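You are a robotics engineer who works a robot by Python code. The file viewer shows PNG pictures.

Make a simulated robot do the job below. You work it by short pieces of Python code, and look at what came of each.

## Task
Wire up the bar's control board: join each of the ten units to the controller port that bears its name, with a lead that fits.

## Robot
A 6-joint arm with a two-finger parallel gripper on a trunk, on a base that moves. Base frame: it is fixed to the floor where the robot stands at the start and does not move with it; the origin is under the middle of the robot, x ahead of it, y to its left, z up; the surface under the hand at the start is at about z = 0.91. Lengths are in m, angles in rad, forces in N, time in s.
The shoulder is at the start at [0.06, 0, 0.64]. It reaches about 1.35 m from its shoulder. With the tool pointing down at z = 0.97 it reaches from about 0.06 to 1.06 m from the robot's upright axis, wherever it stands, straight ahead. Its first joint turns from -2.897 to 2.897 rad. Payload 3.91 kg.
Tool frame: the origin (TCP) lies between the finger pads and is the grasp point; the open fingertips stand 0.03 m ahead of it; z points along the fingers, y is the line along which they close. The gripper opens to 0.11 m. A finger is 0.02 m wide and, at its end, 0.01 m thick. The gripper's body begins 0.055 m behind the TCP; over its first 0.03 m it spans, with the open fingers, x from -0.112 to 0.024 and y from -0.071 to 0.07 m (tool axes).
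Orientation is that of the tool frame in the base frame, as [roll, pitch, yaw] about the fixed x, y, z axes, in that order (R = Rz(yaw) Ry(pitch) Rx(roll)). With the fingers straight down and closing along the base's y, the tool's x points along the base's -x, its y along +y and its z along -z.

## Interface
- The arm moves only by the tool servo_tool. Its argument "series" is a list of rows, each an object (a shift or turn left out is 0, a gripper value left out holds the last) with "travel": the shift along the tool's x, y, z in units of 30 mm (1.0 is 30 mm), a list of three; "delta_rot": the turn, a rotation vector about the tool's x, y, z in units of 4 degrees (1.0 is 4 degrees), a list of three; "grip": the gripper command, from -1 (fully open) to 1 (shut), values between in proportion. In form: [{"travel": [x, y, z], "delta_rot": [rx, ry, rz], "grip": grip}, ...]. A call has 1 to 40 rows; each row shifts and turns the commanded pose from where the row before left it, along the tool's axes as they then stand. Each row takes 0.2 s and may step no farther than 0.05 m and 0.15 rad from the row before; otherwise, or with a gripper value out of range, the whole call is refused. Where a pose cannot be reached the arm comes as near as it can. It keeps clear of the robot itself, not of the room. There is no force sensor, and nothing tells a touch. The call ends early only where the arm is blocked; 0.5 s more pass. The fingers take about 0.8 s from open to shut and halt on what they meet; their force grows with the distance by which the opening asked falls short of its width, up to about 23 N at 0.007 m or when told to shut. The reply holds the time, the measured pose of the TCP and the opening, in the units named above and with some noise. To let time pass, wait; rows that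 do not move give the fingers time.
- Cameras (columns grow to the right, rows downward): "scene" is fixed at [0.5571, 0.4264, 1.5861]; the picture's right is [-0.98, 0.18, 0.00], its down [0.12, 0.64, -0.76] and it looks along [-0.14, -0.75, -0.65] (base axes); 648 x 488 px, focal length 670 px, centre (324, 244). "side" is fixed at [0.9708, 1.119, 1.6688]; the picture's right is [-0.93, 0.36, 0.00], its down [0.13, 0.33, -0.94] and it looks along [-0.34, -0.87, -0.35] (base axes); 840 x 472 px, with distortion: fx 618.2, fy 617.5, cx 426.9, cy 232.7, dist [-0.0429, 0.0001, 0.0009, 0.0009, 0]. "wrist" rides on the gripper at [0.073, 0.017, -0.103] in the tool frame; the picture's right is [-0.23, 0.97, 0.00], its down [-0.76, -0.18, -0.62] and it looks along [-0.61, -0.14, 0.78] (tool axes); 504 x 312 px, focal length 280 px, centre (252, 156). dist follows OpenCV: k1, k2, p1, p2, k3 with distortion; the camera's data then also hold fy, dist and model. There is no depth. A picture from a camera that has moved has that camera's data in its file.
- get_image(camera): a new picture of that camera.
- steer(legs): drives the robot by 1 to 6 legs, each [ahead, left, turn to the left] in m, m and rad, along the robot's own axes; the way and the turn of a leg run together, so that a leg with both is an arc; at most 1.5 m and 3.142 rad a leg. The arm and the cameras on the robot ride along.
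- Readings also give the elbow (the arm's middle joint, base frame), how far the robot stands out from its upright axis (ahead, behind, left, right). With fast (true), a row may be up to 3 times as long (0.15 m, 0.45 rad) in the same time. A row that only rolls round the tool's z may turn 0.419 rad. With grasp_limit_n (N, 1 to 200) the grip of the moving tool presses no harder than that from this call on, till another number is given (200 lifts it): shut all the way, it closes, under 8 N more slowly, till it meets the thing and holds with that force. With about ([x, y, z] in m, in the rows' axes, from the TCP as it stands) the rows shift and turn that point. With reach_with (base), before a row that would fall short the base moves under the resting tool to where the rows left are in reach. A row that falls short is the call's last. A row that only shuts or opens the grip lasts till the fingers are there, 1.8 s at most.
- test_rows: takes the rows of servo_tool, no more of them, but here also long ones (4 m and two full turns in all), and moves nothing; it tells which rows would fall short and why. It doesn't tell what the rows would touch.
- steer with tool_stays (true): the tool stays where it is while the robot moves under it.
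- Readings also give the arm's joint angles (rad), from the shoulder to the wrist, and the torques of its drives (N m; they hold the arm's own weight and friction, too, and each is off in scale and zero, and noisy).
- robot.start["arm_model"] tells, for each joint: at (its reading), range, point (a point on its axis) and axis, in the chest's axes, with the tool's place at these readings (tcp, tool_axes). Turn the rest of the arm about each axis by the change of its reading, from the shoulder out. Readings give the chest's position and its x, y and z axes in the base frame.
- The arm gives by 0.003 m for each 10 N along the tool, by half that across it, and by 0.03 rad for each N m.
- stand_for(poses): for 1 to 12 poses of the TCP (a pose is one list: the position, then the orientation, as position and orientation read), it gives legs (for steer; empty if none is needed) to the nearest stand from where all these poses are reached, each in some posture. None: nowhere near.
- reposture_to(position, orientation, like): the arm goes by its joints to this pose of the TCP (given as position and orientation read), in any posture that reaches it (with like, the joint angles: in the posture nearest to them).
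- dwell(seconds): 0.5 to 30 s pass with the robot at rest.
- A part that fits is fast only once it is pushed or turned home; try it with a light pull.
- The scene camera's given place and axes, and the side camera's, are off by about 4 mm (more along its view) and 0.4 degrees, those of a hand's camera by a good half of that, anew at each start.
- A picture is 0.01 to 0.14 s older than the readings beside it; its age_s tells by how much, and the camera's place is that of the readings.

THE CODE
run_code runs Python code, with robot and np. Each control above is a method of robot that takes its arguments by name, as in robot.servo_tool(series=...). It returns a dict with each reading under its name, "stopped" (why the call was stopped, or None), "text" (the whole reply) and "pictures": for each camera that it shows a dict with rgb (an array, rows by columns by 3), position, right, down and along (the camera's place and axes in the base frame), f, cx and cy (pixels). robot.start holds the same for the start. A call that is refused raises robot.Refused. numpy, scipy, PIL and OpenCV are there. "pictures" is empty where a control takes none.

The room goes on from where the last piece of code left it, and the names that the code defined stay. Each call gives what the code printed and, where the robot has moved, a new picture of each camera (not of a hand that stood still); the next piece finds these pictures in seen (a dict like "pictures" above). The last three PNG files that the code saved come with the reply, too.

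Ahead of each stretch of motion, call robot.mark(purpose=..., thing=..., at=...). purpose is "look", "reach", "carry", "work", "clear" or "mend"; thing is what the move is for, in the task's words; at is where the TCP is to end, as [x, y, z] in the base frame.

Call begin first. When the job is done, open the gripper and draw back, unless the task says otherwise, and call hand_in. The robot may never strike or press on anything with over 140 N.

Request:
begin()

```text
The code runs in /workdir/runs/start0.
t: 0.0
position: [0.6685, -0.0629, 1.2538]
orientation: [3.141, 0.001, -3.141]
opening: 0.11
joint angles: [0.103, 0.11, 0.0, 1.098, -0.002, 1.93, -0.103]
joint torques: [2.93, -31.57, 1.46, -21.54, -0.04, 0.08, -0.12]
elbow: [0.1699, -0.0125, 1.2228]
robot x, y, heading: [-0.0009, -0.0008, -0.0]
stands out: [0.784, 0.305, 0.305, 0.305]
chest position: [0.0627, -0.0014, 0.6399]
chest axes: [[1.0, 0.0, -0.0034], [0.0, 1.0, 0.0003], [0.0034, -0.0003, 1.0]]
at 0 s; pictures: scene, wrist, side
```

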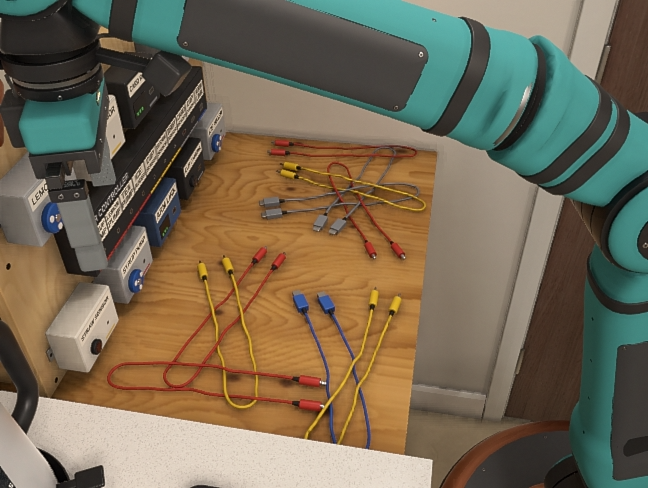

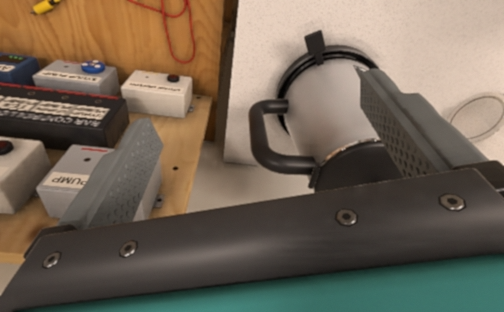

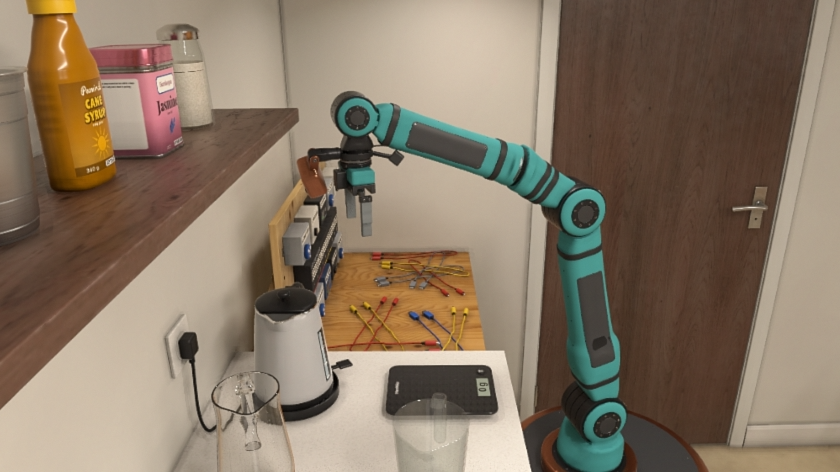

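```python
import json
from PIL import Image
s=robot.start
for k,v in s.items():
    if k!='pictures': print(k, v)
for k,p in s['pictures'].items():
    print(k,{a:(b if a!='rgb' else b.shape) for a,b in p.items()})
def save(p,name,box=None,sc=2):
    im=Image.fromarray(p['rgb'] if isinstance(p,dict) else p)
    if box: im=im.crop(box)
    im=im.resize((int(im.width*sc),int(im.height*sc)),Image.LANCZOS); im.save(name)
save(s['pictures']['scene'],'a.png',(0,0,330,400),3.5)
save(s['pictures']['scene'],'b.png',(90,110,450,470),3.5)
save(s['pictures']['side'],'c.png',(240,140,520,380),4.5)
import os; print(os.getcwd(), os.listdir('.'))
```

```text
stopped None
text t: 0.0
position: [0.6685, -0.0629, 1.2538]
orientation: [3.141, 0.001, -3.141]
opening: 0.11
joint angles: [0.103, 0.11, 0.0, 1.098, -0.002, 1.93, -0.103]
joint torques: [2.93, -31.57, 1.46, -21.54, -0.04, 0.08, -0.12]
elbow: [0.1699, -0.0125, 1.2228]
robot x, y, heading: [-0.0009, -0.0008, -0.0]
stands out: [0.784, 0.305, 0.305, 0.305]
chest position: [0.0627, -0.0014, 0.6399]
chest axes: [[1.0, 0.0, -0.0034], [0.0, 1.0, 0.0003], [0.0034, -0.0003, 1.0]]
t 0.0
position [0.6685, -0.0629, 1.2538]
orientation [3.141, 0.001, -3.141]
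opening 0.11
joint angles [0.103, 0.11, 0.0, 1.098, -0.002, 1.93, -0.103]
joint torques [2.93, -31.57, 1.46, -21.54, -0.04, 0.08, -0.12]
elbow [0.1699, -0.0125, 1.2228]
robot x, y, heading [-0.0009, -0.0008, -0.0]
stands out [0.784, 0.305, 0.305, 0.305]
chest position [0.0627, -0.0014, 0.6399]
chest axes [[1.0, 0.0, -0.0034], [0.0, 1.0, 0.0003], [0.0034, -0.0003, 1.0]]
arm_model {'at': [0.1028, 0.11013, 0.0, 1.09764, -0.00087, 1.93086, -0.10332], 'range': [[-2.86234, 2.86234], [-1.46608, 2.05949], [0.0, 0.0], [0.03491, 2.56563], [-2.86234, 2.86234], [-2.00713, 2.00713], [-3.00197, 3.00197]], 'point': [[-0.0017, 0.0001, -0.1493], [-0.0022, 0.0002, 0.0007], [0.0167, -0.0018, 0.1775], [0.1064, -0.0111, 0.5852], [0.2526, -0.0262, 0.6911], [0.5981, -0.0619, 0.8244], [0.5986, -0.062, 0.7544]], 'axis': [[0.0034, -0.0003, -1.0], [0.1027, 0.9947, 0.0001], [0.0, 0.0, 0.0], [0.1027, 0.9947, 0.0001], [0.9287, -0.0959, 0.3582], [0.103, 0.9947, -0.0007], [0.0062, -0.0014, -1.0]], 'slides': [False, False, False, False, False, False, False], 'tcp': [0.5994, -0.0622, 0.6194], 'tool_axes': [[-1.0, -0.0001, -0.0062], [-0.0001, 1.0, -0.0014], [0.0062, -0.0014, -1.0]]}
scene {'position': array([0.5571, 0.4264, 1.5861]), 'right': array([-0.9836,  0.1801,  0.    ]), 'down': array([ 0.1163,  0.6353, -0.7635]), 'along': array([-0.1375, -0.751 , -0.6459]), 'f': 670.4, 'cx': 324.0, 'cy': 244.0, 'age_s': 0.04, 'rgb': (488, 648, 3)}
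wrist {'position': array([ 0.5941, -0.0455,  1.3569]), 'right': array([ 0.228 ,  0.9737, -0.0017]), 'down': array([ 0.7622, -0.1774,  0.6225]), 'along': array([ 0.6058, -0.1432, -0.7826]), 'f': 280.5, 'cx': 252.0, 'cy': 156.0, 'age_s': 0.013, 'rgb': (312, 504, 3)}
side {'position': array([0.9708, 1.119 , 1.6688]), 'right': array([-0.9312,  0.3645,  0.    ]), 'down': array([ 0.1283,  0.3278, -0.936 ]), 'along': array([-0.3411, -0.8716, -0.352 ]), 'f': 618.2, 'cx': 426.9, 'cy': 232.7, 'fy': 617.5, 'dist': array([-0.0429,  0.0001,  0.0009,  0.0009,  0.    ]), 'model': 'radial', 'age_s': 0.033, 'rgb': (472, 840, 3)}
/workdir/runs/start0 ['now.json', '.link', '.new', 'a.png', '.mark', 'c.png', '.shown', 'printed.txt', 'pics', 'b.png']
at 0 s; pictures: a.png, b.png, c.png
```

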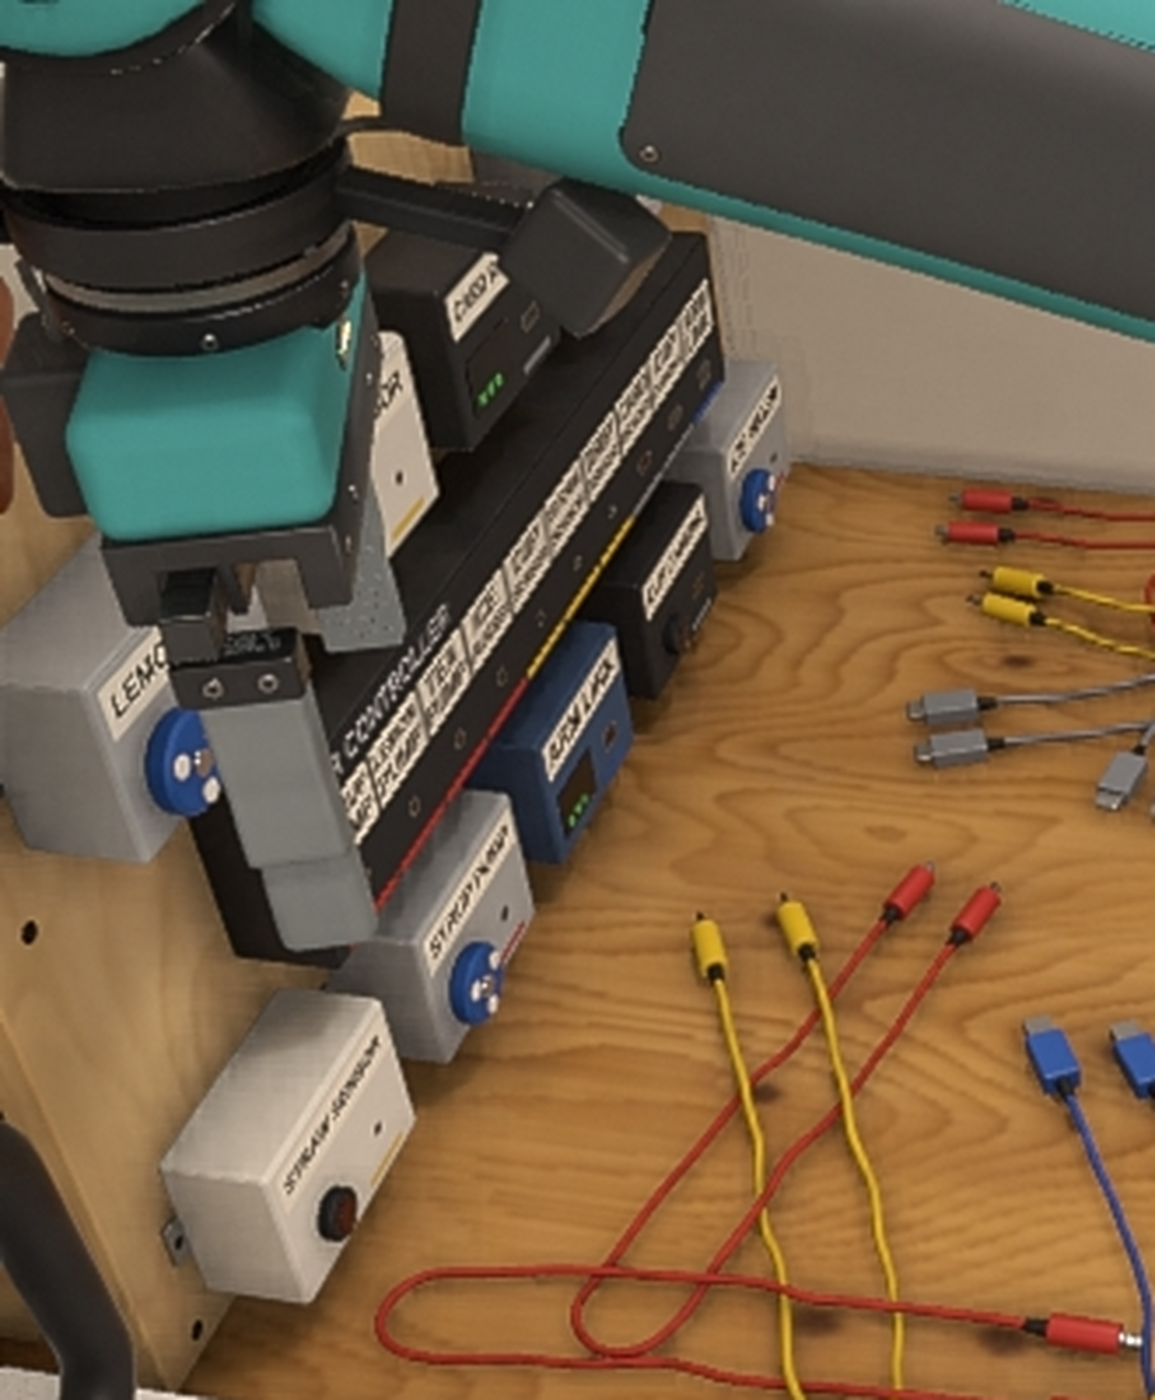

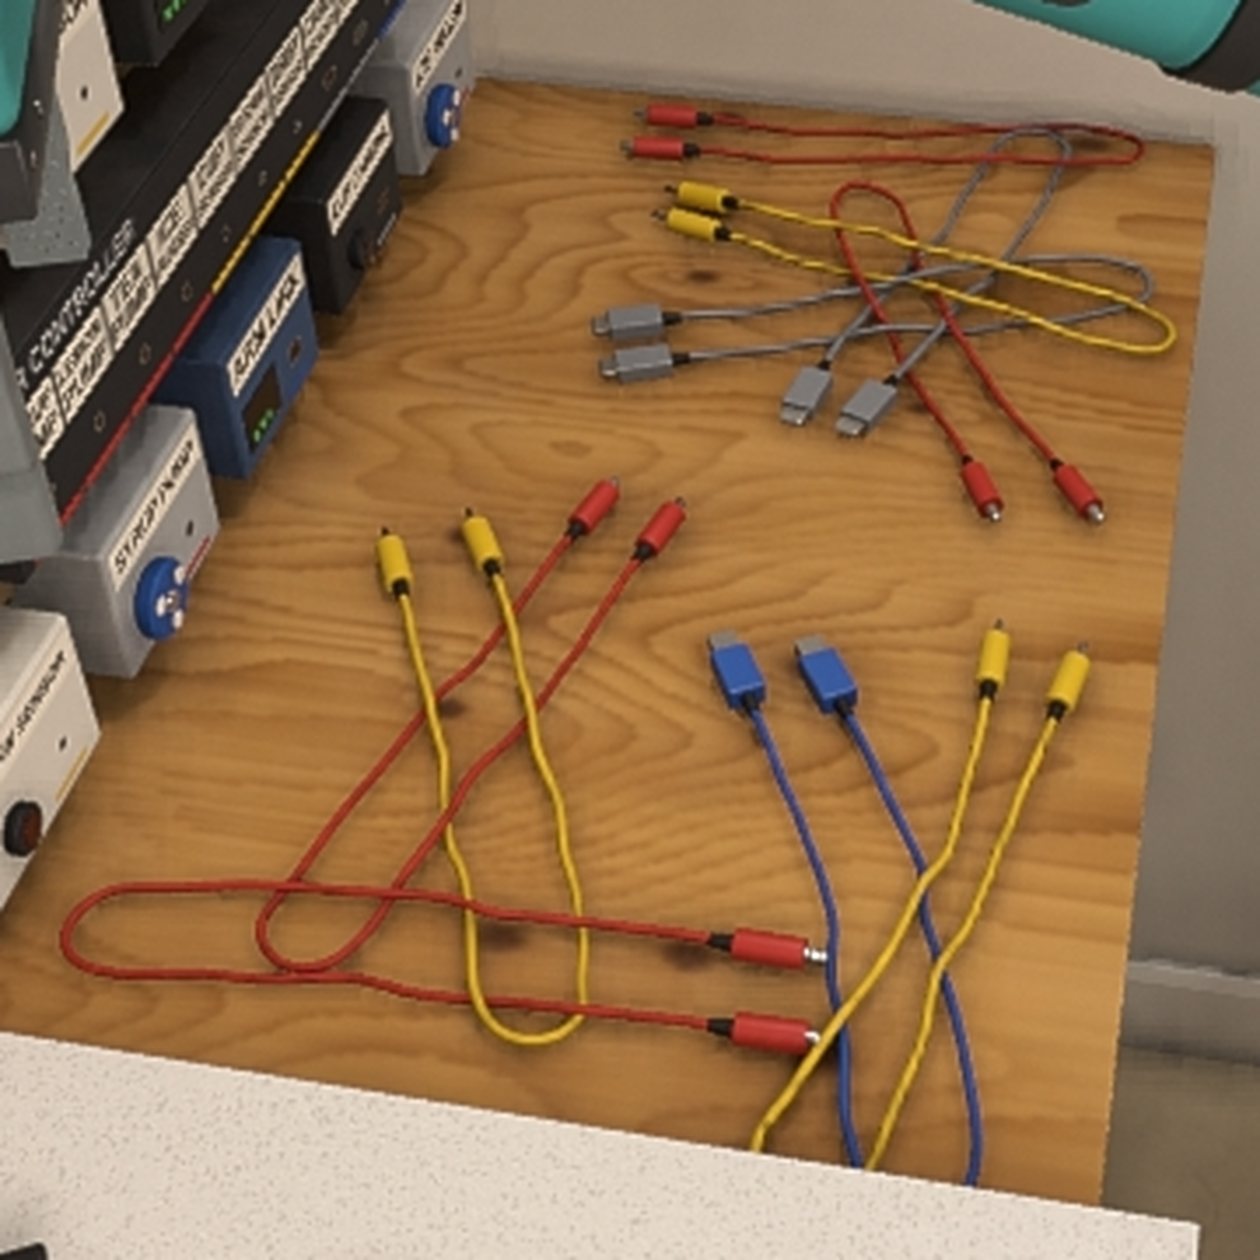

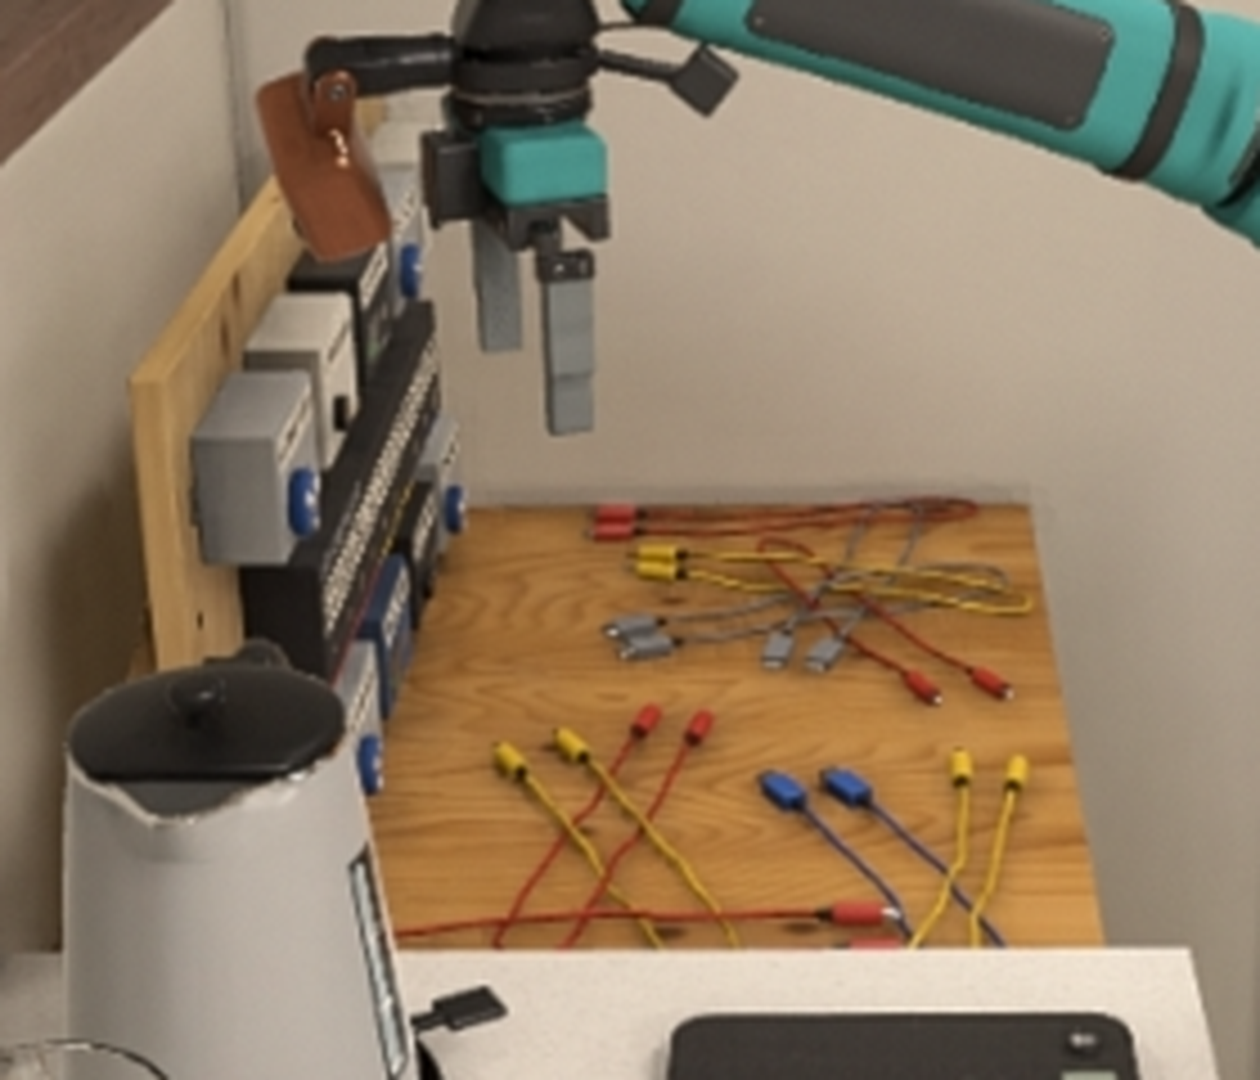

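```python
import cv2, pickle
from scipy.spatial.transform import Rotation as Rot
from scipy.optimize import least_squares
np.set_printoptions(precision=4,suppress=True,linewidth=160)
def camR(p): return np.array([p['right'],p['down'],p['along']])
def Kd(p):
    return np.array([[p['f'],0,p['cx']],[0,p.get('fy',p['f']),p['cy']],[0,0,1.]]), np.array(p.get('dist',np.zeros(5)),float)
def ray(p,uv):
    K,d=Kd(p); n=cv2.undistortPoints(np.array([[uv]],float),K,d)[0,0]
    v=camR(p).T@np.array([n[0],n[1],1]); return v/np.linalg.norm(v)
def proj(p,X):
    X=np.atleast_2d(np.array(X,float)); K,d=Kd(p)
    Xc=(X-p['position'])@camR(p).T
    return cv2.projectPoints(Xc,np.zeros(3),np.zeros(3),K,d)[0][:,0].squeeze()
def tri(obs):
    A=np.zeros((3,3));b=np.zeros(3)
    for p,uv in obs:
        r=ray(p,uv);M=np.eye(3)-np.outer(r,r);A+=M;b+=M@p['position']
    X=np.linalg.solve(A,b)
    return X,[np.round(proj(p,X)-uv,1) for p,uv in obs]
def onplane(p,uv,ax,val):
    r=ray(p,uv);t=(val-p['position'][ax])/r[ax];return p['position']+t*r
S0=s['pictures']['scene'];D0=s['pictures']['side'];W0=s['pictures']['wrist']
b=lambda u,v:(90+u/3.5,110+v/3.5)
c=lambda u,v:(240+u/4.5,140+v/4.5)
a=lambda u,v:(u/3.5,v/3.5)
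for n,u1,u2 in [('red1',b(672,115),c(615,512)),('red2',b(658,148),c(613,530)),('y1',b(703,196),c(657,553)),('y2',b(692,225),c(657,571)),('g1',b(635,320),c(637,627)),('g3',b(808,390),c(778,646)),('r3',b(980,487),c(921,686)),('r4',b(1078,487),c(989,681)),('y3',b(392,560),c(510,760)),('r5',b(597,503),c(647,720)),('b1',b(738,675),c(785,792)),('y5',b(993,657),c(961,766)),('y6',b(1068,680),c(1016,773)),('r7',b(770,950),c(859,913)),('tabcorner',b(1216,146),c(1030,505)),('lemon knob',a(190,763),c(305,502)),('syrup knob',a(480,985),c(372,765)),('ice knob',a(762,500),c(455,508)),('ctrl top far',a(705,232),c(432,300)),('counter corner',b(1198,1224),c(1188,948))]:
    print(n,*tri([(S0,u1),(D0,u2)]))
print(open('now.json').read()[:500]); print(os.listdir('pics'))
save(W0,'a.png',None,2.5)
```

```text
red1 [ 0.4316 -0.7217  0.8754] [array([0.3, 0.3]), array([-0.2, -0.1])]
red2 [ 0.4441 -0.6861  0.8769] [array([0.3, 0.4]), array([-0.2, -0.2])]
y1 [ 0.4262 -0.6363  0.8756] [array([0.2, 0.2]), array([-0.2, -0.1])]
y2 [ 0.4351 -0.6111  0.8739] [array([0.6, 0.6]), array([-0.4, -0.3])]
g1 [ 0.4744 -0.5363  0.8698] [array([1. , 0.9]), array([-0.7, -0.5])]
g3 [ 0.3999 -0.4572  0.8765] [array([0.5, 0.4]), array([-0.3, -0.2])]
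r3 [ 0.3324 -0.3751  0.8727] [array([1. , 0.6]), array([-0.6, -0.2])]
r4 [ 0.2867 -0.3694  0.8706] [array([1. , 0.5]), array([-0.6, -0.2])]
y3 [ 0.6051 -0.3774  0.8696] [array([0.6, 0.5]), array([-0.4, -0.3])]
r5 [ 0.5095 -0.4008  0.8686] [array([0.7, 0.6]), array([-0.4, -0.3])]
b1 [ 0.4623 -0.2767  0.87  ] [array([0.9, 0.6]), array([-0.5, -0.2])]
y5 [ 0.3525 -0.2654  0.8721] [array([1.2, 0.7]), array([-0.8, -0.2])]
y6 [ 0.3237 -0.248   0.8702] [array([1.3, 0.6]), array([-0.8, -0.2])]
r7 [ 0.4729 -0.1299  0.87  ] [array([1. , 0.6]), array([-0.6, -0.2])]
tabcorner [ 0.1277 -0.6498  0.8637] [array([1.4, 0.8]), array([-0.9, -0.3])]
lemon knob [ 0.7466 -0.2064  1.127 ] [array([-0.3, -0.4]), array([0.1, 0.2])]
syrup knob [ 0.6985 -0.3295  0.9066] [array([-0., -0.]), array([-0.,  0.])]
ice knob [ 0.5584 -0.6917  0.9085] [array([-0.1, -0.1]), array([0. , 0.1])]
ctrl top far [ 0.5703 -0.6785  1.0711] [array([0.2, 0.2]), array([-0.1, -0.1])]
counter corner [0.3617 0.0406 0.9195] [array([1.8, 0.7]), array([-0.9, -0.1])]
{"scene": "pics/001_scene", "wrist": "pics/001_wrist", "side": "pics/001_side"}
['001_scene.png', '000_scene.png', '000_wrist.json', '000_scene.json', '001_wrist.json', '001_side.png', '001_side.json', '001_wrist.png', '000_wrist.png', '000_side.json', '001_scene.json', '000_side.png']
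at 0 s; pictures: a.png
```

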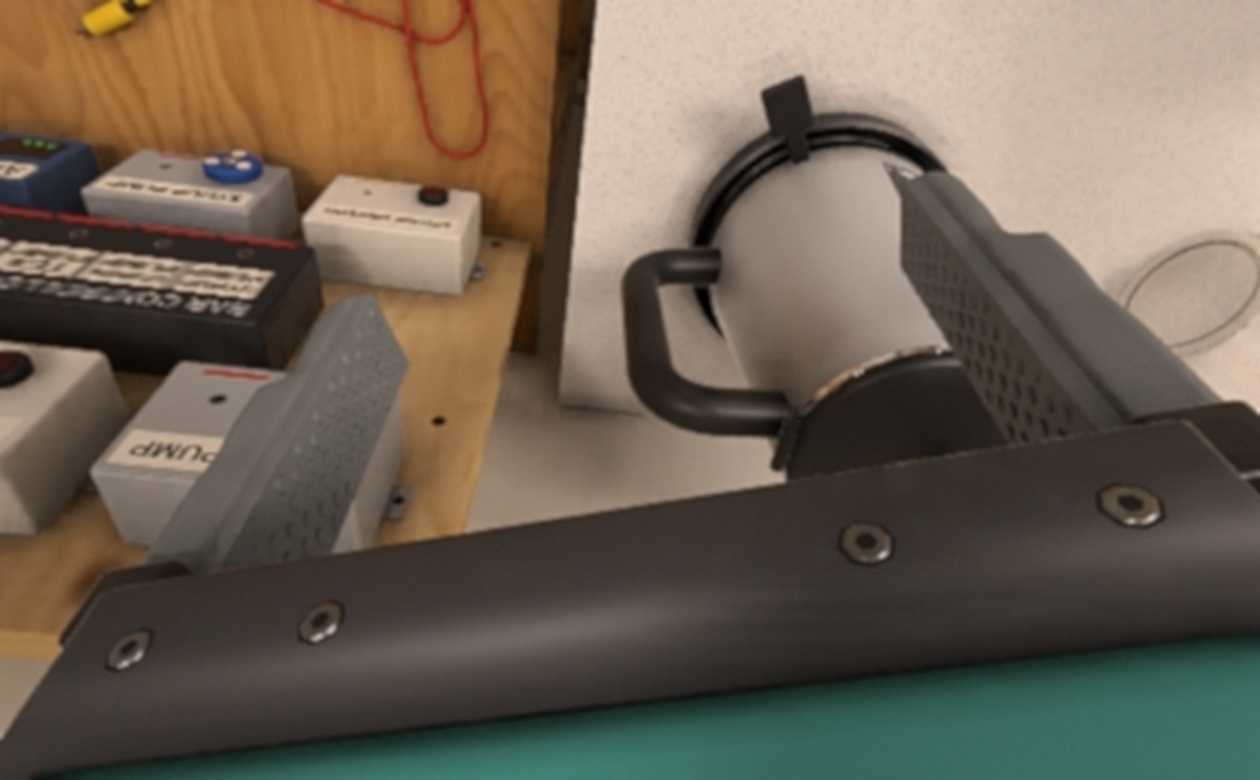

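```python
PSI=np.radians(-21.1)
def setB(psi):
    global PSI,RB
    PSI=psi; RB=Rot.from_euler('z',psi).as_matrix()  # columns n,l,z
setB(PSI)
toB=lambda X:np.array(X)@RB
frB=lambda X:np.array(X)@RB.T
def topview(p,z=0.872,n=(0.30,0.86),l=(-0.62,0.22),res=0.0006,grid=True):
    ns=np.arange(n[1],n[0],-res);ls=np.arange(l[1],l[0],-res)
    L,N=np.meshgrid(ls,ns);P=frB(np.stack([N.ravel(),L.ravel(),np.full(N.size,z)],1))
    Xc=(P-p['position'])@camR(p).T
    K,d=Kd(p);x=Xc[:,0]/Xc[:,2];y=Xc[:,1]/Xc[:,2];r2=x*x+y*y
    xd=x*(1+d[0]*r2+d[1]*r2*r2)+2*d[2]*x*y+d[3]*(r2+2*x*x);yd=y*(1+d[0]*r2+d[1]*r2*r2)+d[2]*(r2+2*y*y)+2*d[3]*x*y
    u=K[0,0]*xd+K[0,2];v=K[1,1]*yd+K[1,2];u[Xc[:,2]<0.01]=-99
    im=cv2.remap(p['rgb'],u.reshape(N.shape).astype('f4'),v.reshape(N.shape).astype('f4'),cv2.INTER_CUBIC)
    if grid:
        st=0.05 if res>0.0003 else 0.01
        for g in np.arange(np.ceil(n[0]/st)*st,n[1],st):
            yy=int(round((n[1]-g)/res));cv2.line(im,(0,yy),(12,yy),(255,255,255),1);cv2.putText(im,'%.2f'%g,(14,yy+4),0,0.4,(255,255,255),1)
        for g in np.arange(np.ceil(l[0]/st)*st,l[1],st):
            xx=int(round((l[1]-g)/res));cv2.line(im,(xx,0),(xx,12),(255,255,255),1);cv2.putText(im,'%.2f'%g,(xx-16,25),0,0.4,(255,255,255),1)
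    return im
Image.fromarray(topview(S0)).save('a.png')
def pose(r): return np.array(r['position']),Rot.from_euler('xyz',r['orientation']).as_matrix()
p0,R0=pose(s)
for n_,uv,yy in [('brown tl',c(258,88),-0.045),('brown bot',c(320,260),-0.045),('brown br',c(388,235),-0.063),('bracket',c(307,45),-0.063),('cam r',c(738,75),-0.045),('cam b',c(707,116),-0.035),('cam t',c(707,43),-0.045),('cam l',c(668,85),-0.045),('ftip l',c(548,434),0),('ftip r',c(594,431),0),('side box',c(425,135),-0.04),('side box',c(435,220),-0.04),('teal',c(606,160),0.0)]:
    X=onplane(D0,uv,1,yy); print(n_,(X-p0)@R0)
for n_,u1,u2 in [('camb',a(582,337),c(707,116)),('camr',a(668,232),c(738,75)),('ftip r',a(375,935),c(594,431)),('ftip l',a(287,950),c(548,434))]:
    X,e=tri([(S0,u1),(D0,u2)]);print(n_,(X-p0)@R0,e)
save(D0,'b.png',(280,80,440,250),7)
```

```text
brown tl [-0.1132  0.0179 -0.131 ]
brown bot [-0.0916  0.0179 -0.0519]
brown br [-0.0572 -0.0001 -0.0545]
bracket [-0.0878 -0.0001 -0.1437]
cam r [ 0.103   0.018  -0.1175]
cam b [ 0.0846  0.028  -0.1025]
cam t [ 0.0885  0.018  -0.1335]
cam l [ 0.0697  0.018  -0.1158]
ftip l [-0.0039  0.0629  0.0258]
ftip r [0.0173 0.0629 0.0273]
side box [-0.0432  0.0229 -0.1048]
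side box [-0.0407  0.0229 -0.066 ]
teal [ 0.0265  0.063  -0.0968]
camb [ 0.0786  0.0474 -0.107 ] [array([-0.7, -1. ]), array([0.2, 0.3])]
camr [ 0.0981  0.0328 -0.1208] [array([-0.4, -0.6]), array([0.1, 0.2])]
ftip r [0.014  0.0737 0.0228] [array([0.3, 0.2]), array([-0.1, -0.1])]
ftip l [-0.006   0.074   0.0225] [array([-1.1, -1.1]), array([0.4, 0.4])]
at 0 s; pictures: a.png, b.png
```

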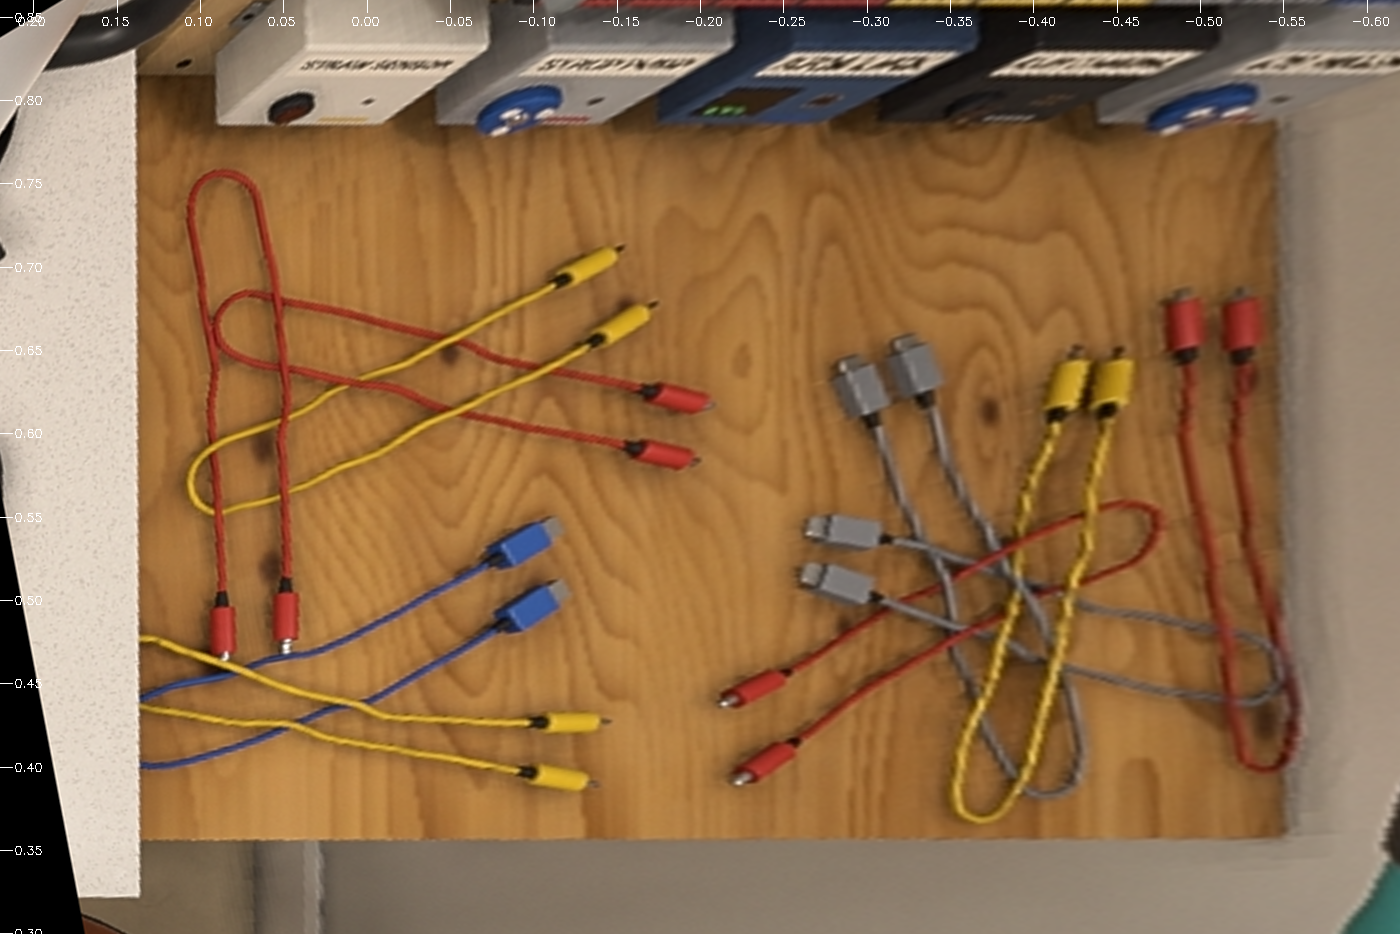

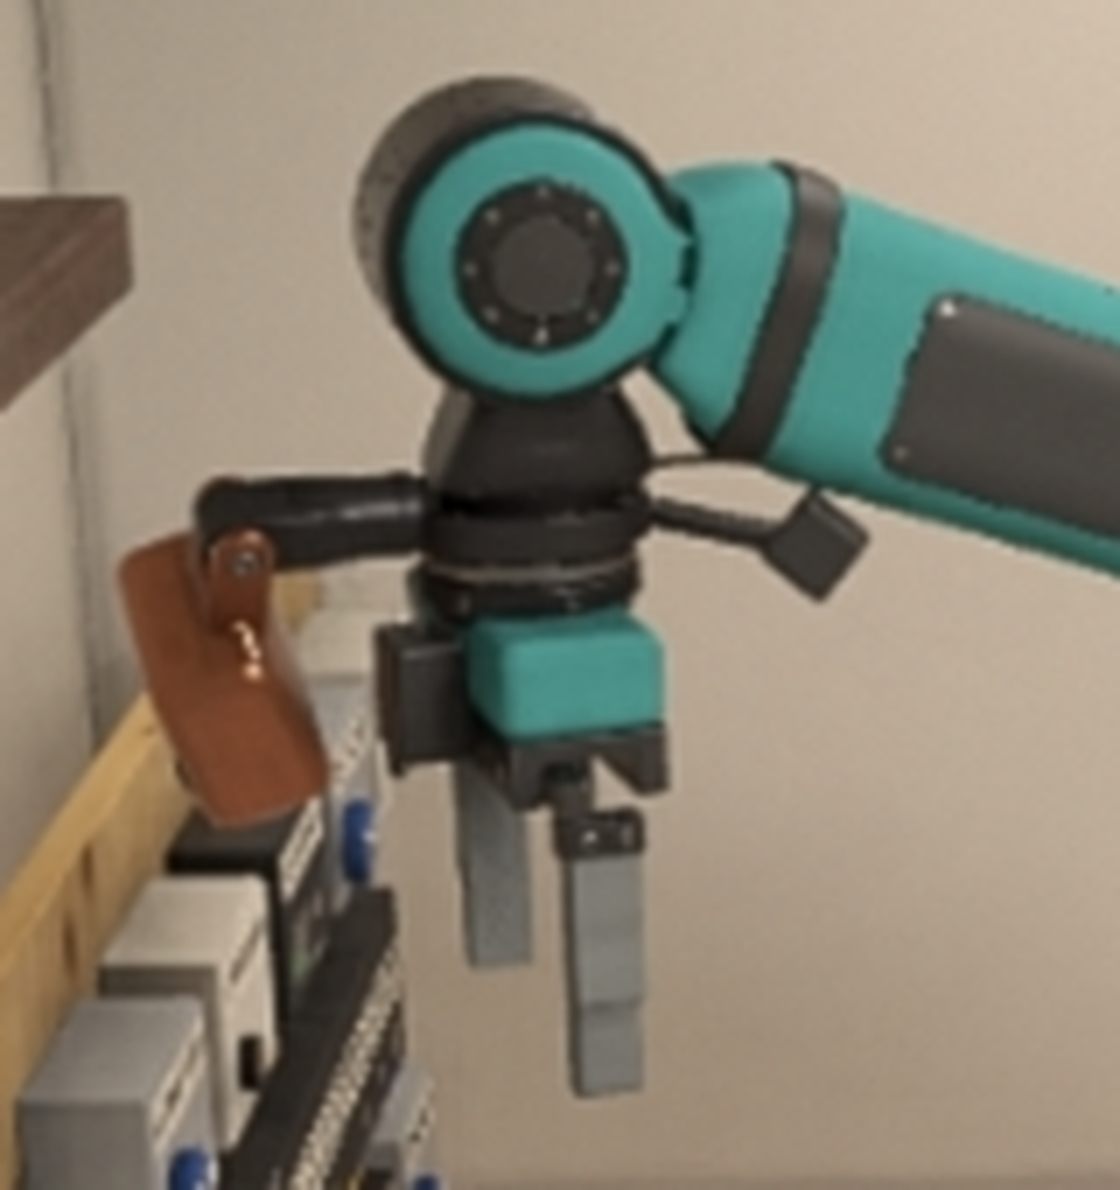

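```python
AM=s['arm_model'];Q0=np.array(AM['at']);JR=np.array(AM['range']);JP=np.array(AM['point']);JA=np.array(AM['axis']);JI=[0,1,3,4,5,6]
TA=np.array(AM['tool_axes']).T; TA=Rot.from_matrix(TA).as_matrix()
last=s
def chest(r=None):
    r=r or last
    return np.array(r['chest position']),Rot.from_matrix(np.array(r['chest axes']).T).as_matrix()
def rod(a,t):
    a=a/np.linalg.norm(a);K=np.array([[0,-a[2],a[1]],[a[2],0,-a[0]],[-a[1],a[0],0]]);return np.eye(3)+np.sin(t)*K+(1-np.cos(t))*K@K
def fk(q,ch=None,full=False):
    cp,cR=ch or chest();R=cR.copy();t=cp.copy();pts=[];axs=[]
    for i in JI:
        pts.append(R@JP[i]+t);axs.append(R@JA[i]/np.linalg.norm(JA[i]))
        Ri=rod(JA[i],q[i]-Q0[i]);t=t+R@(JP[i]-Ri@JP[i]);R=R@Ri
    p=R@np.array(AM['tcp'])+t;Rt=R@TA
    return (p,Rt,np.array(pts),np.array(axs)) if full else (p,Rt)
def ik(p,R,q,ch=None,it=40):
    q=np.array(q,float)
    for k in range(it):
        pp,RR,pts,axs=fk(q,ch,True)
        e=np.r_[p-pp,Rot.from_matrix(R@RR.T).as_rotvec()*0.3]
        if np.abs(e).max()<1e-5:break
        J=np.vstack([np.cross(axs,pp-pts).T,axs.T*0.3])
        dq=np.linalg.solve(J.T@J+1e-6*np.eye(6),J.T@e);m=np.abs(dq).max()
        if m>0.3:dq*=0.3/m
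        q[JI]+=dq
    return q,np.abs(e).max()
def margin(q): return min(np.minimum(q[JI]-JR[JI,0],JR[JI,1]-q[JI]))
RD=np.diag([-1.,1,-1])
def ori(h,th,roll=0.):
    # heading h (deg, board frame, 0 = into the board), tilt th from straight down (deg), roll about the plug axis
    return RB@Rot.from_euler('z',h,degrees=True).as_matrix()@Rot.from_euler('x',roll,degrees=True).as_matrix()@Rot.from_euler('y',-th,degrees=True).as_matrix()@RD
print(fk(np.array(s['joint angles'])),pose(s))
print(toB(p0), ori(0,50))
qs=np.array(s['joint angles'])
def reach(n,l,z,h,th,roll=0,ch=None):
    q,_=ik(frB([n,l,z+0.1]),ori(0,30),qs,ch)
    for f in np.linspace(0,1,9)[1:]:
        q,e=ik(frB([n,l,z+0.1*(1-f)]),ori(h*f,30+(th-30)*f,roll*f),q,ch)
    return q,e
for nm,n_,l_,h_ in [('r7',0.49,0.048,180),('r7',0.49,0.048,-180),('r5',0.62,-0.185,-102),('y3',0.70,-0.135,-62),('b',0.535,-0.095,-62),('y5',0.427,-0.125,-90),('r3',0.447,-0.235,115),('g3',0.54,-0.29,85),('g1',0.63,-0.3,15),('y1',0.63,-0.42,-15),('r1',0.667,-0.49,0)]:
    d=np.array([np.cos(np.radians(h_)),np.sin(np.radians(h_))])
    q,e=reach(n_-0.02*d[0],l_-0.02*d[1],0.892,h_,50);print(nm,q,round(margin(q),2),e<1e-4)
for l_ in (0.05,-0.2,-0.48):
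    for z in (0.93,1.04,1.15):
        q,e=reach(0.75,l_,z,0,50);print(l_,z,q,round(margin(q),2))
```

```text
(array([ 0.6643, -0.0641,  1.2571]), array([[-1.    ,  0.0008,  0.0033],
       [ 0.0008,  1.    , -0.0022],
       [-0.0033, -0.0022, -1.    ]])) (array([ 0.6685, -0.0629,  1.2538]), array([[-1.    , -0.0006,  0.001 ],
       [-0.0006,  1.    ,  0.0006],
       [-0.001 ,  0.0006, -1.    ]]))
[0.6463 0.182  1.2538] [[-0.5997  0.36    0.7147]
 [ 0.2314  0.933  -0.2758]
 [-0.766   0.     -0.6428]]
r7 [ 0.3233  0.0917  0.      1.9417  0.0375  1.9801 -3.0978] -0.1 True
r7 [0.3233 0.0917 0.     1.9417 0.0375 1.9801 3.1853] -0.18 True
r5 [ 0.4223  0.0758  0.      1.9606 -0.8785  1.3871  2.0266] 0.6 True
y3 [ 0.3671  0.0099  0.      2.0358 -1.0288  0.9109  1.6754] 0.53 True
b [ 0.2657 -0.2713  0.      2.2998 -1.0066  0.997   1.7157] 0.27 True
y5 [ 0.2837 -0.3196  0.      2.336  -0.8983  1.3504  1.9698] 0.23 True
r3 [ 1.0982  0.1126  0.      1.9164  0.3273  1.9254 -2.7557] 0.08 True
g3 [ 1.1738  0.194   0.      1.8134  0.6272  1.7568 -2.3743] 0.25 True
g1 [ 1.107  -0.0162  0.      2.0642  1.0371  0.8466 -1.6292] 0.5 True
y1 [ 1.1442  0.0157  0.      2.0294  0.9541  0.4801 -1.2449] 0.54 True
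r1 [ 1.2354  0.1851  0.      1.8251  1.0051  0.7642 -1.498 ] 0.74 True
0.05 0.93 [ 0.3134 -0.0515  0.      2.0275 -0.144   0.2965  0.1729] 0.54
0.05 1.04 [ 0.3134 -0.0925  0.      1.8632 -0.0875  0.5005  0.112 ] 0.7
0.05 1.15 [ 0.3134 -0.0953  0.      1.6653 -0.0651  0.7006  0.085 ] 0.9
-0.2 0.93 [ 0.7584  0.0192  0.      1.9517  0.7451  0.4443 -0.9531] 0.61
-0.2 1.04 [ 0.7585 -0.0206  0.      1.7897  0.5361  0.6073 -0.7125] 0.78
-0.2 1.15 [ 0.7585 -0.0232  0.      1.5917  0.4248  0.7855 -0.5682] 0.97
-0.48 0.93 [ 1.1193  0.2685  0.      1.6407  0.8936  0.7353 -1.2856] 0.92
-0.48 1.04 [ 1.1193  0.239   0.      1.4777  0.7559  0.8666 -1.0886] 1.09
-0.48 1.15 [ 1.1193  0.2469  0.      1.2662  0.6598  1.0216 -0.9254] 0.99
at 0 s; pictures: none, as the robot has not moved
```

```python
def box(x,y,z,k=3):
    return np.array([[a,b,c] for a in np.linspace(*x,k) for b in np.linspace(*y,k) for c in np.linspace(*z,k)])
def toolpts(op=0.11):
    h=op/2
    P={'fing':np.vstack([box((-.01,.01),(h,h+.01),(0,.03),2),box((-.01,.01),(-h-.01,-h),(0,.03),2),box((-.011,.011),(h,h+.016),(-.055,0),2),box((-.011,.011),(-h-.016,-h),(-.055,0),2)]),
       'body':np.vstack([box((-.024,.024),(-.071,.071),(-.105,-.055)),box((-.045,-.02),(-.03,.03),(-.105,-.062),2)]),
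       'brown':np.array([[x,y,z] for x,z in [(-.103,-.055),(-.06,-.055),(-.08,-.055),(-.112,-.085),(-.122,-.125),(-.09,-.148)] for y in(-.025,0,.025)]),
       'cam':np.array([[x,y,z] for x,z in [(.068,-.113),(.086,-.097),(.104,-.117),(.088,-.134)] for y in(.002,.04)])}
    return P
KET=toB(tri([(D0,(288,296)),(W0,(372,178))])[0]);print('kettle',KET, toB(tri([(D0,(343,364)),(W0,(315,43))])[0]))
NF=0.778;ZT=0.864;LW=-0.56
def sdbox(P,lo,hi):
    d=np.maximum(np.array(lo)-P,P-np.array(hi));return np.linalg.norm(np.maximum(d,0),axis=1)+np.minimum(d.max(1),0)
def envd(P):
    P=toB(P)
    return {'table':sdbox(P,(0.355,-0.6,0.6),(0.9,0.2,ZT)),'board':sdbox(P,(NF,-0.6,0.8),(1.0,0.1,1.2)),'wall':P[:,1]-LW,
     'counter':sdbox(P,(0.33,0.165,0),(0.95,1.5,0.925)),'kettle':sdbox(P,(0.63,0.17,0.9),(0.9,0.45,1.17)),'back':0.87-P[:,0],'shelf':sdbox(P,(0.70,0.15,1.42),(1,1.5,1.8))}
def clear(p,R,q,op,ch=None):
    out={}
    for k,P in toolpts(op).items():
        for e,d in envd(P@R.T+p).items(): out[k,e]=d.min()
    _,_,pts,axs=fk(q,ch,True);w=p-0.205*R[:,2]
    for k,P,r in [('wrist',np.array([w+axs[4]*0.02,w-axs[4]*0.02]),0.052),('flange',np.array([p-0.13*R[:,2],p-0.16*R[:,2]]),0.04),('fore',np.linspace(w,pts[3],8),0.05),('fore2',np.linspace(pts[3],pts[2],3),0.065),('upper',np.linspace(pts[2],pts[1],10),0.07)]:
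        for e,d in envd(P).items(): out[k,e]=d.min()-r
    return out
def w2p(w): return frB(w[:3]),ori(*w[3:6])
cur=np.r_[toB(p0),21.1,0,0]; cmd=(p0.copy(),R0.copy()); gcur=-1.0
def gfor(op): return float(np.clip(1-2*op/0.11,-1,1))
def path(wps,start=None,v=0.04,wv=0.125,blend=0.04,acc=0.35):
    W=[np.array(cur if start is None else start,float)]+[np.array(list(w[:6])+[0]*(6-len(w[:6])),float) for w in wps]
    sc=np.array([1,1,1]+[np.radians(1)*v/wv]*3)
    D=[W[0]];idx=[0]
    for i in range(1,len(W)):
        if i<len(W)-1:
            la=np.linalg.norm((W[i]-W[i-1])*sc)+1e-9;lb=np.linalg.norm((W[i+1]-W[i])*sc)+1e-9
            bl=blend[i-1] if np.ndim(blend) else blend
            A=W[i]+(W[i-1]-W[i])*min(bl/la,0.5);B=W[i]+(W[i+1]-W[i])*min(bl/lb,0.5)
            D+=list(np.linspace(D[-1],A,12)[1:])+[(1-t)**2*A+2*t*(1-t)*W[i]+t*t*B for t in np.linspace(0,1,12)[1:]]
        else: D+=list(np.linspace(D[-1],W[i],12)[1:])
    D=np.array(D);PR=[w2p(d) for d in D]
    ds=np.array([max(np.linalg.norm(b[0]-a[0])/v,Rot.from_matrix(a[1].T@b[1]).magnitude()/wv) for a,b in zip(PR,PR[1:])])+1e-9
    S=np.r_[0,np.cumsum(ds)];N=1
    while True:
        k=np.arange(N);sp=np.minimum(1,np.minimum((k+1)*acc,(N-k)*acc*0.8))
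        if sp.sum()>=S[-1]:break
        N+=1
    ss=np.cumsum(sp)/sp.sum()*S[-1]
    return np.array([np.interp(ss,S,D[:,j]) for j in range(6)]).T
def check(P,op=None,q=None,ch=None,show=True,thr=0.02):
    q=np.array(last['joint angles'] if q is None else q);op=last['opening'] if op is None else op
    mn={};mm=9;dq=0
    for i,w in enumerate(P):
        p,R=w2p(w);q2,e=ik(p,R,q,ch);dq=max(dq,np.abs(q2-q).max());q=q2;mm=min(mm,margin(q) if e<1e-3 else -9)
        for k,d in clear(p,R,q,op[i] if np.ndim(op) else op,ch).items():
            if d<mn.get(k,(9,))[0]:mn[k]=(round(float(d),4),i)
    bad={k:v for k,v in mn.items() if v[0]<thr}
    if show: print('rows',len(P),'jmargin %.2f dq %.2f'%(mm,dq),'q',q.round(2),bad)
    return mm,dq,bad,q
def mkrows(P,grips=None):
    p,R=cmd;rows=[]
    for i,w in enumerate(P):
        p2,R2=w2p(w);r={'travel':(R.T@(p2-p)/0.03).tolist(),'delta_rot':(Rot.from_matrix(R.T@R2).as_rotvec()/np.radians(4)).tolist()}
        if grips is not None: r['grip']=float(grips[i] if np.ndim(grips) else grips)
        rows.append(r);p,R=p2,R2
    return rows,(p,R)
LOG=[]
def err(r=None):
    p,R=pose(r or last);return toB(p-cmd[0])*1000,np.degrees(toB(Rot.from_matrix(R@cmd[1].T).as_rotvec()))
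def run(P,grips=None,quiet=False,**kw):
    global cmd,cur,last
    P=np.array(P)
    for i in range(0,len(P),40):
        g=grips[i:i+40] if np.ndim(grips) else grips
        rows,c2=mkrows(P[i:i+40],g);r=robot.servo_tool(series=rows,**kw);last=r;cmd=c2;cur=P[i:i+40][-1].copy();LOG.append((cur.copy(),r))
        if r['stopped']: print('STOPPED',r['text']);break
    e=err()
    if not quiet: print('t',r['t'],'cur',cur,'err mm',e[0].round(1),'deg',e[1].round(2),'op',r['opening'])
    return r
def mark(purpose,thing,w): robot.mark(purpose=purpose,thing=thing,at=[float(x) for x in frB(w[:3])])
L1=[0.60,-0.04,1.13,0,48]
P=path([[0.60,0.10,1.25,12,25],L1]);check(P)
print(robot.test_rows(series=mkrows(P)[0])['text'])
```

```text
kettle [0.7614 0.3279 1.1362] [0.6759 0.2742 0.9528]
rows 11 jmargin 0.12 dq 0.14 q [ 0.52 -0.34  0.    1.9   0.17  0.76 -0.23] {('brown', 'shelf'): (0.0098, 1), ('wrist', 'shelf'): (0.0081, 0), ('fore', 'shelf'): (0.0152, 0)}
every row is in reach
at 0 s; pictures: scene, wrist, side
```

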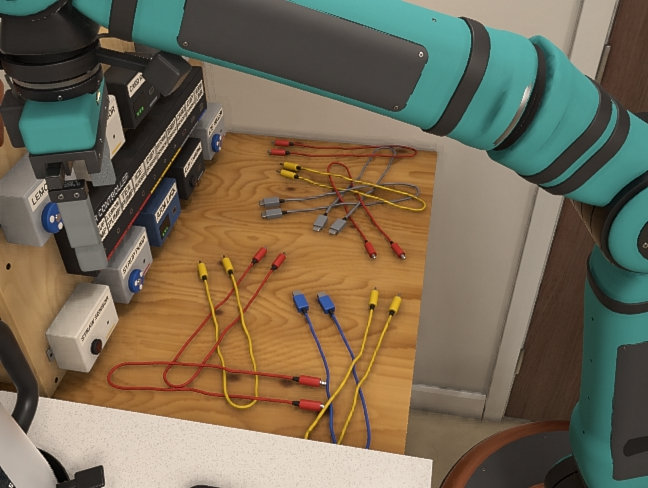

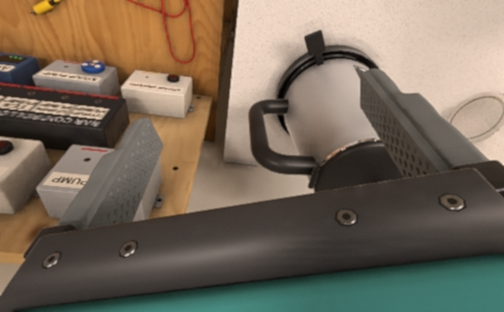

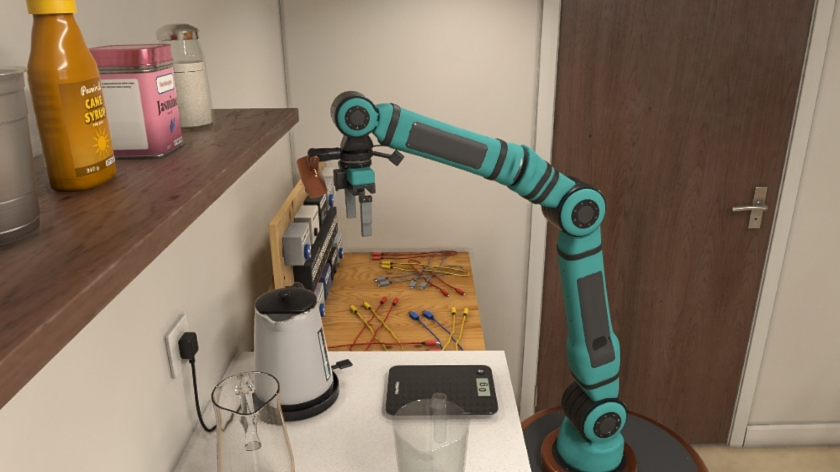

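```python
L1=[0.61,-0.06,1.13,0,48]
P=path([[0.60,0.09,1.23,12,22],L1]);check(P)
mark('look','the names on the units and the controller ports',L1)
r=run(P);print(r['text'])
VIEWS={}
def shots(cam='wrist',k=6):
    ps=[robot.get_image(camera=cam) for i in range(k)]
    pp=[x['pictures'][cam] for x in ps];o=dict(pp[-1]);o['rgb']=np.mean([x['rgb'] for x in pp],0).round().astype('u1')
    for key in('position','right','down','along'):o[key]=np.mean([x[key] for x in pp],0)
    o['all']=pp;o['rd']=ps;o['cur']=cur.copy()
    return o
V=shots();VIEWS['L1']=V
print([x['position'] for x in V['all']]); print(V['rd'][0].keys(), V['rd'][0]['text'])
def up(p,name,box=None,sc=3):
    im=Image.fromarray(p['rgb'])
    if box: im=im.crop(box)
    im.resize((int(im.width*sc),int(im.height*sc)),Image.BICUBIC).rotate(180).save(name)
up(V,'a.png')
```

```text
rows 11 jmargin 0.13 dq 0.14 q [ 0.57 -0.31  0.    1.88  0.21  0.76 -0.29] {('brown', 'shelf'): (0.0161, 1), ('wrist', 'shelf'): (0.0079, 0), ('fore', 'shelf'): (0.0149, 0)}
t 3.5 cur [ 0.61 -0.06  1.13  0.   48.    0.  ] err mm [-1.1 -0.4  0.3] deg [ 0.06 -0.19 -0.07] op 0.11
t: 3.5
position: [0.5463, -0.2755, 1.1303]
orientation: [3.14, 0.841, 2.771]
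opening: 0.11
joint angles: [0.572, -0.316, 0.0, 1.876, 0.22, 0.763, -0.297]
joint torques: [3.67, -8.66, 1.29, -25.02, 0.19, -0.87, -0.14]
elbow: [-0.0566, 0.077, 1.2165]
joints allow a turn about the tool's z of: [3.316, -2.618]
robot x, y, heading: [-0.0009, -0.0008, -0.0]
stands out: [0.596, 0.305, 0.305, 0.352]
chest position: [0.0615, -0.0008, 0.6401]
chest axes: [[1.0, 0.0, -0.0014], [0.0, 1.0, 0.0003], [0.0014, -0.0003, 1.0]]
[array([ 0.4339, -0.2134,  1.1452]), array([ 0.4339, -0.2134,  1.1452]), array([ 0.4339, -0.2134,  1.1452]), array([ 0.4339, -0.2134,  1.1452]), array([ 0.4339, -0.2134,  1.1452]), array([ 0.4339, -0.2134,  1.1452])]
dict_keys(['stopped', 'text', 'taken', 'pictures']) taken
at 4 s; pictures: scene, wrist, side, a.png
```

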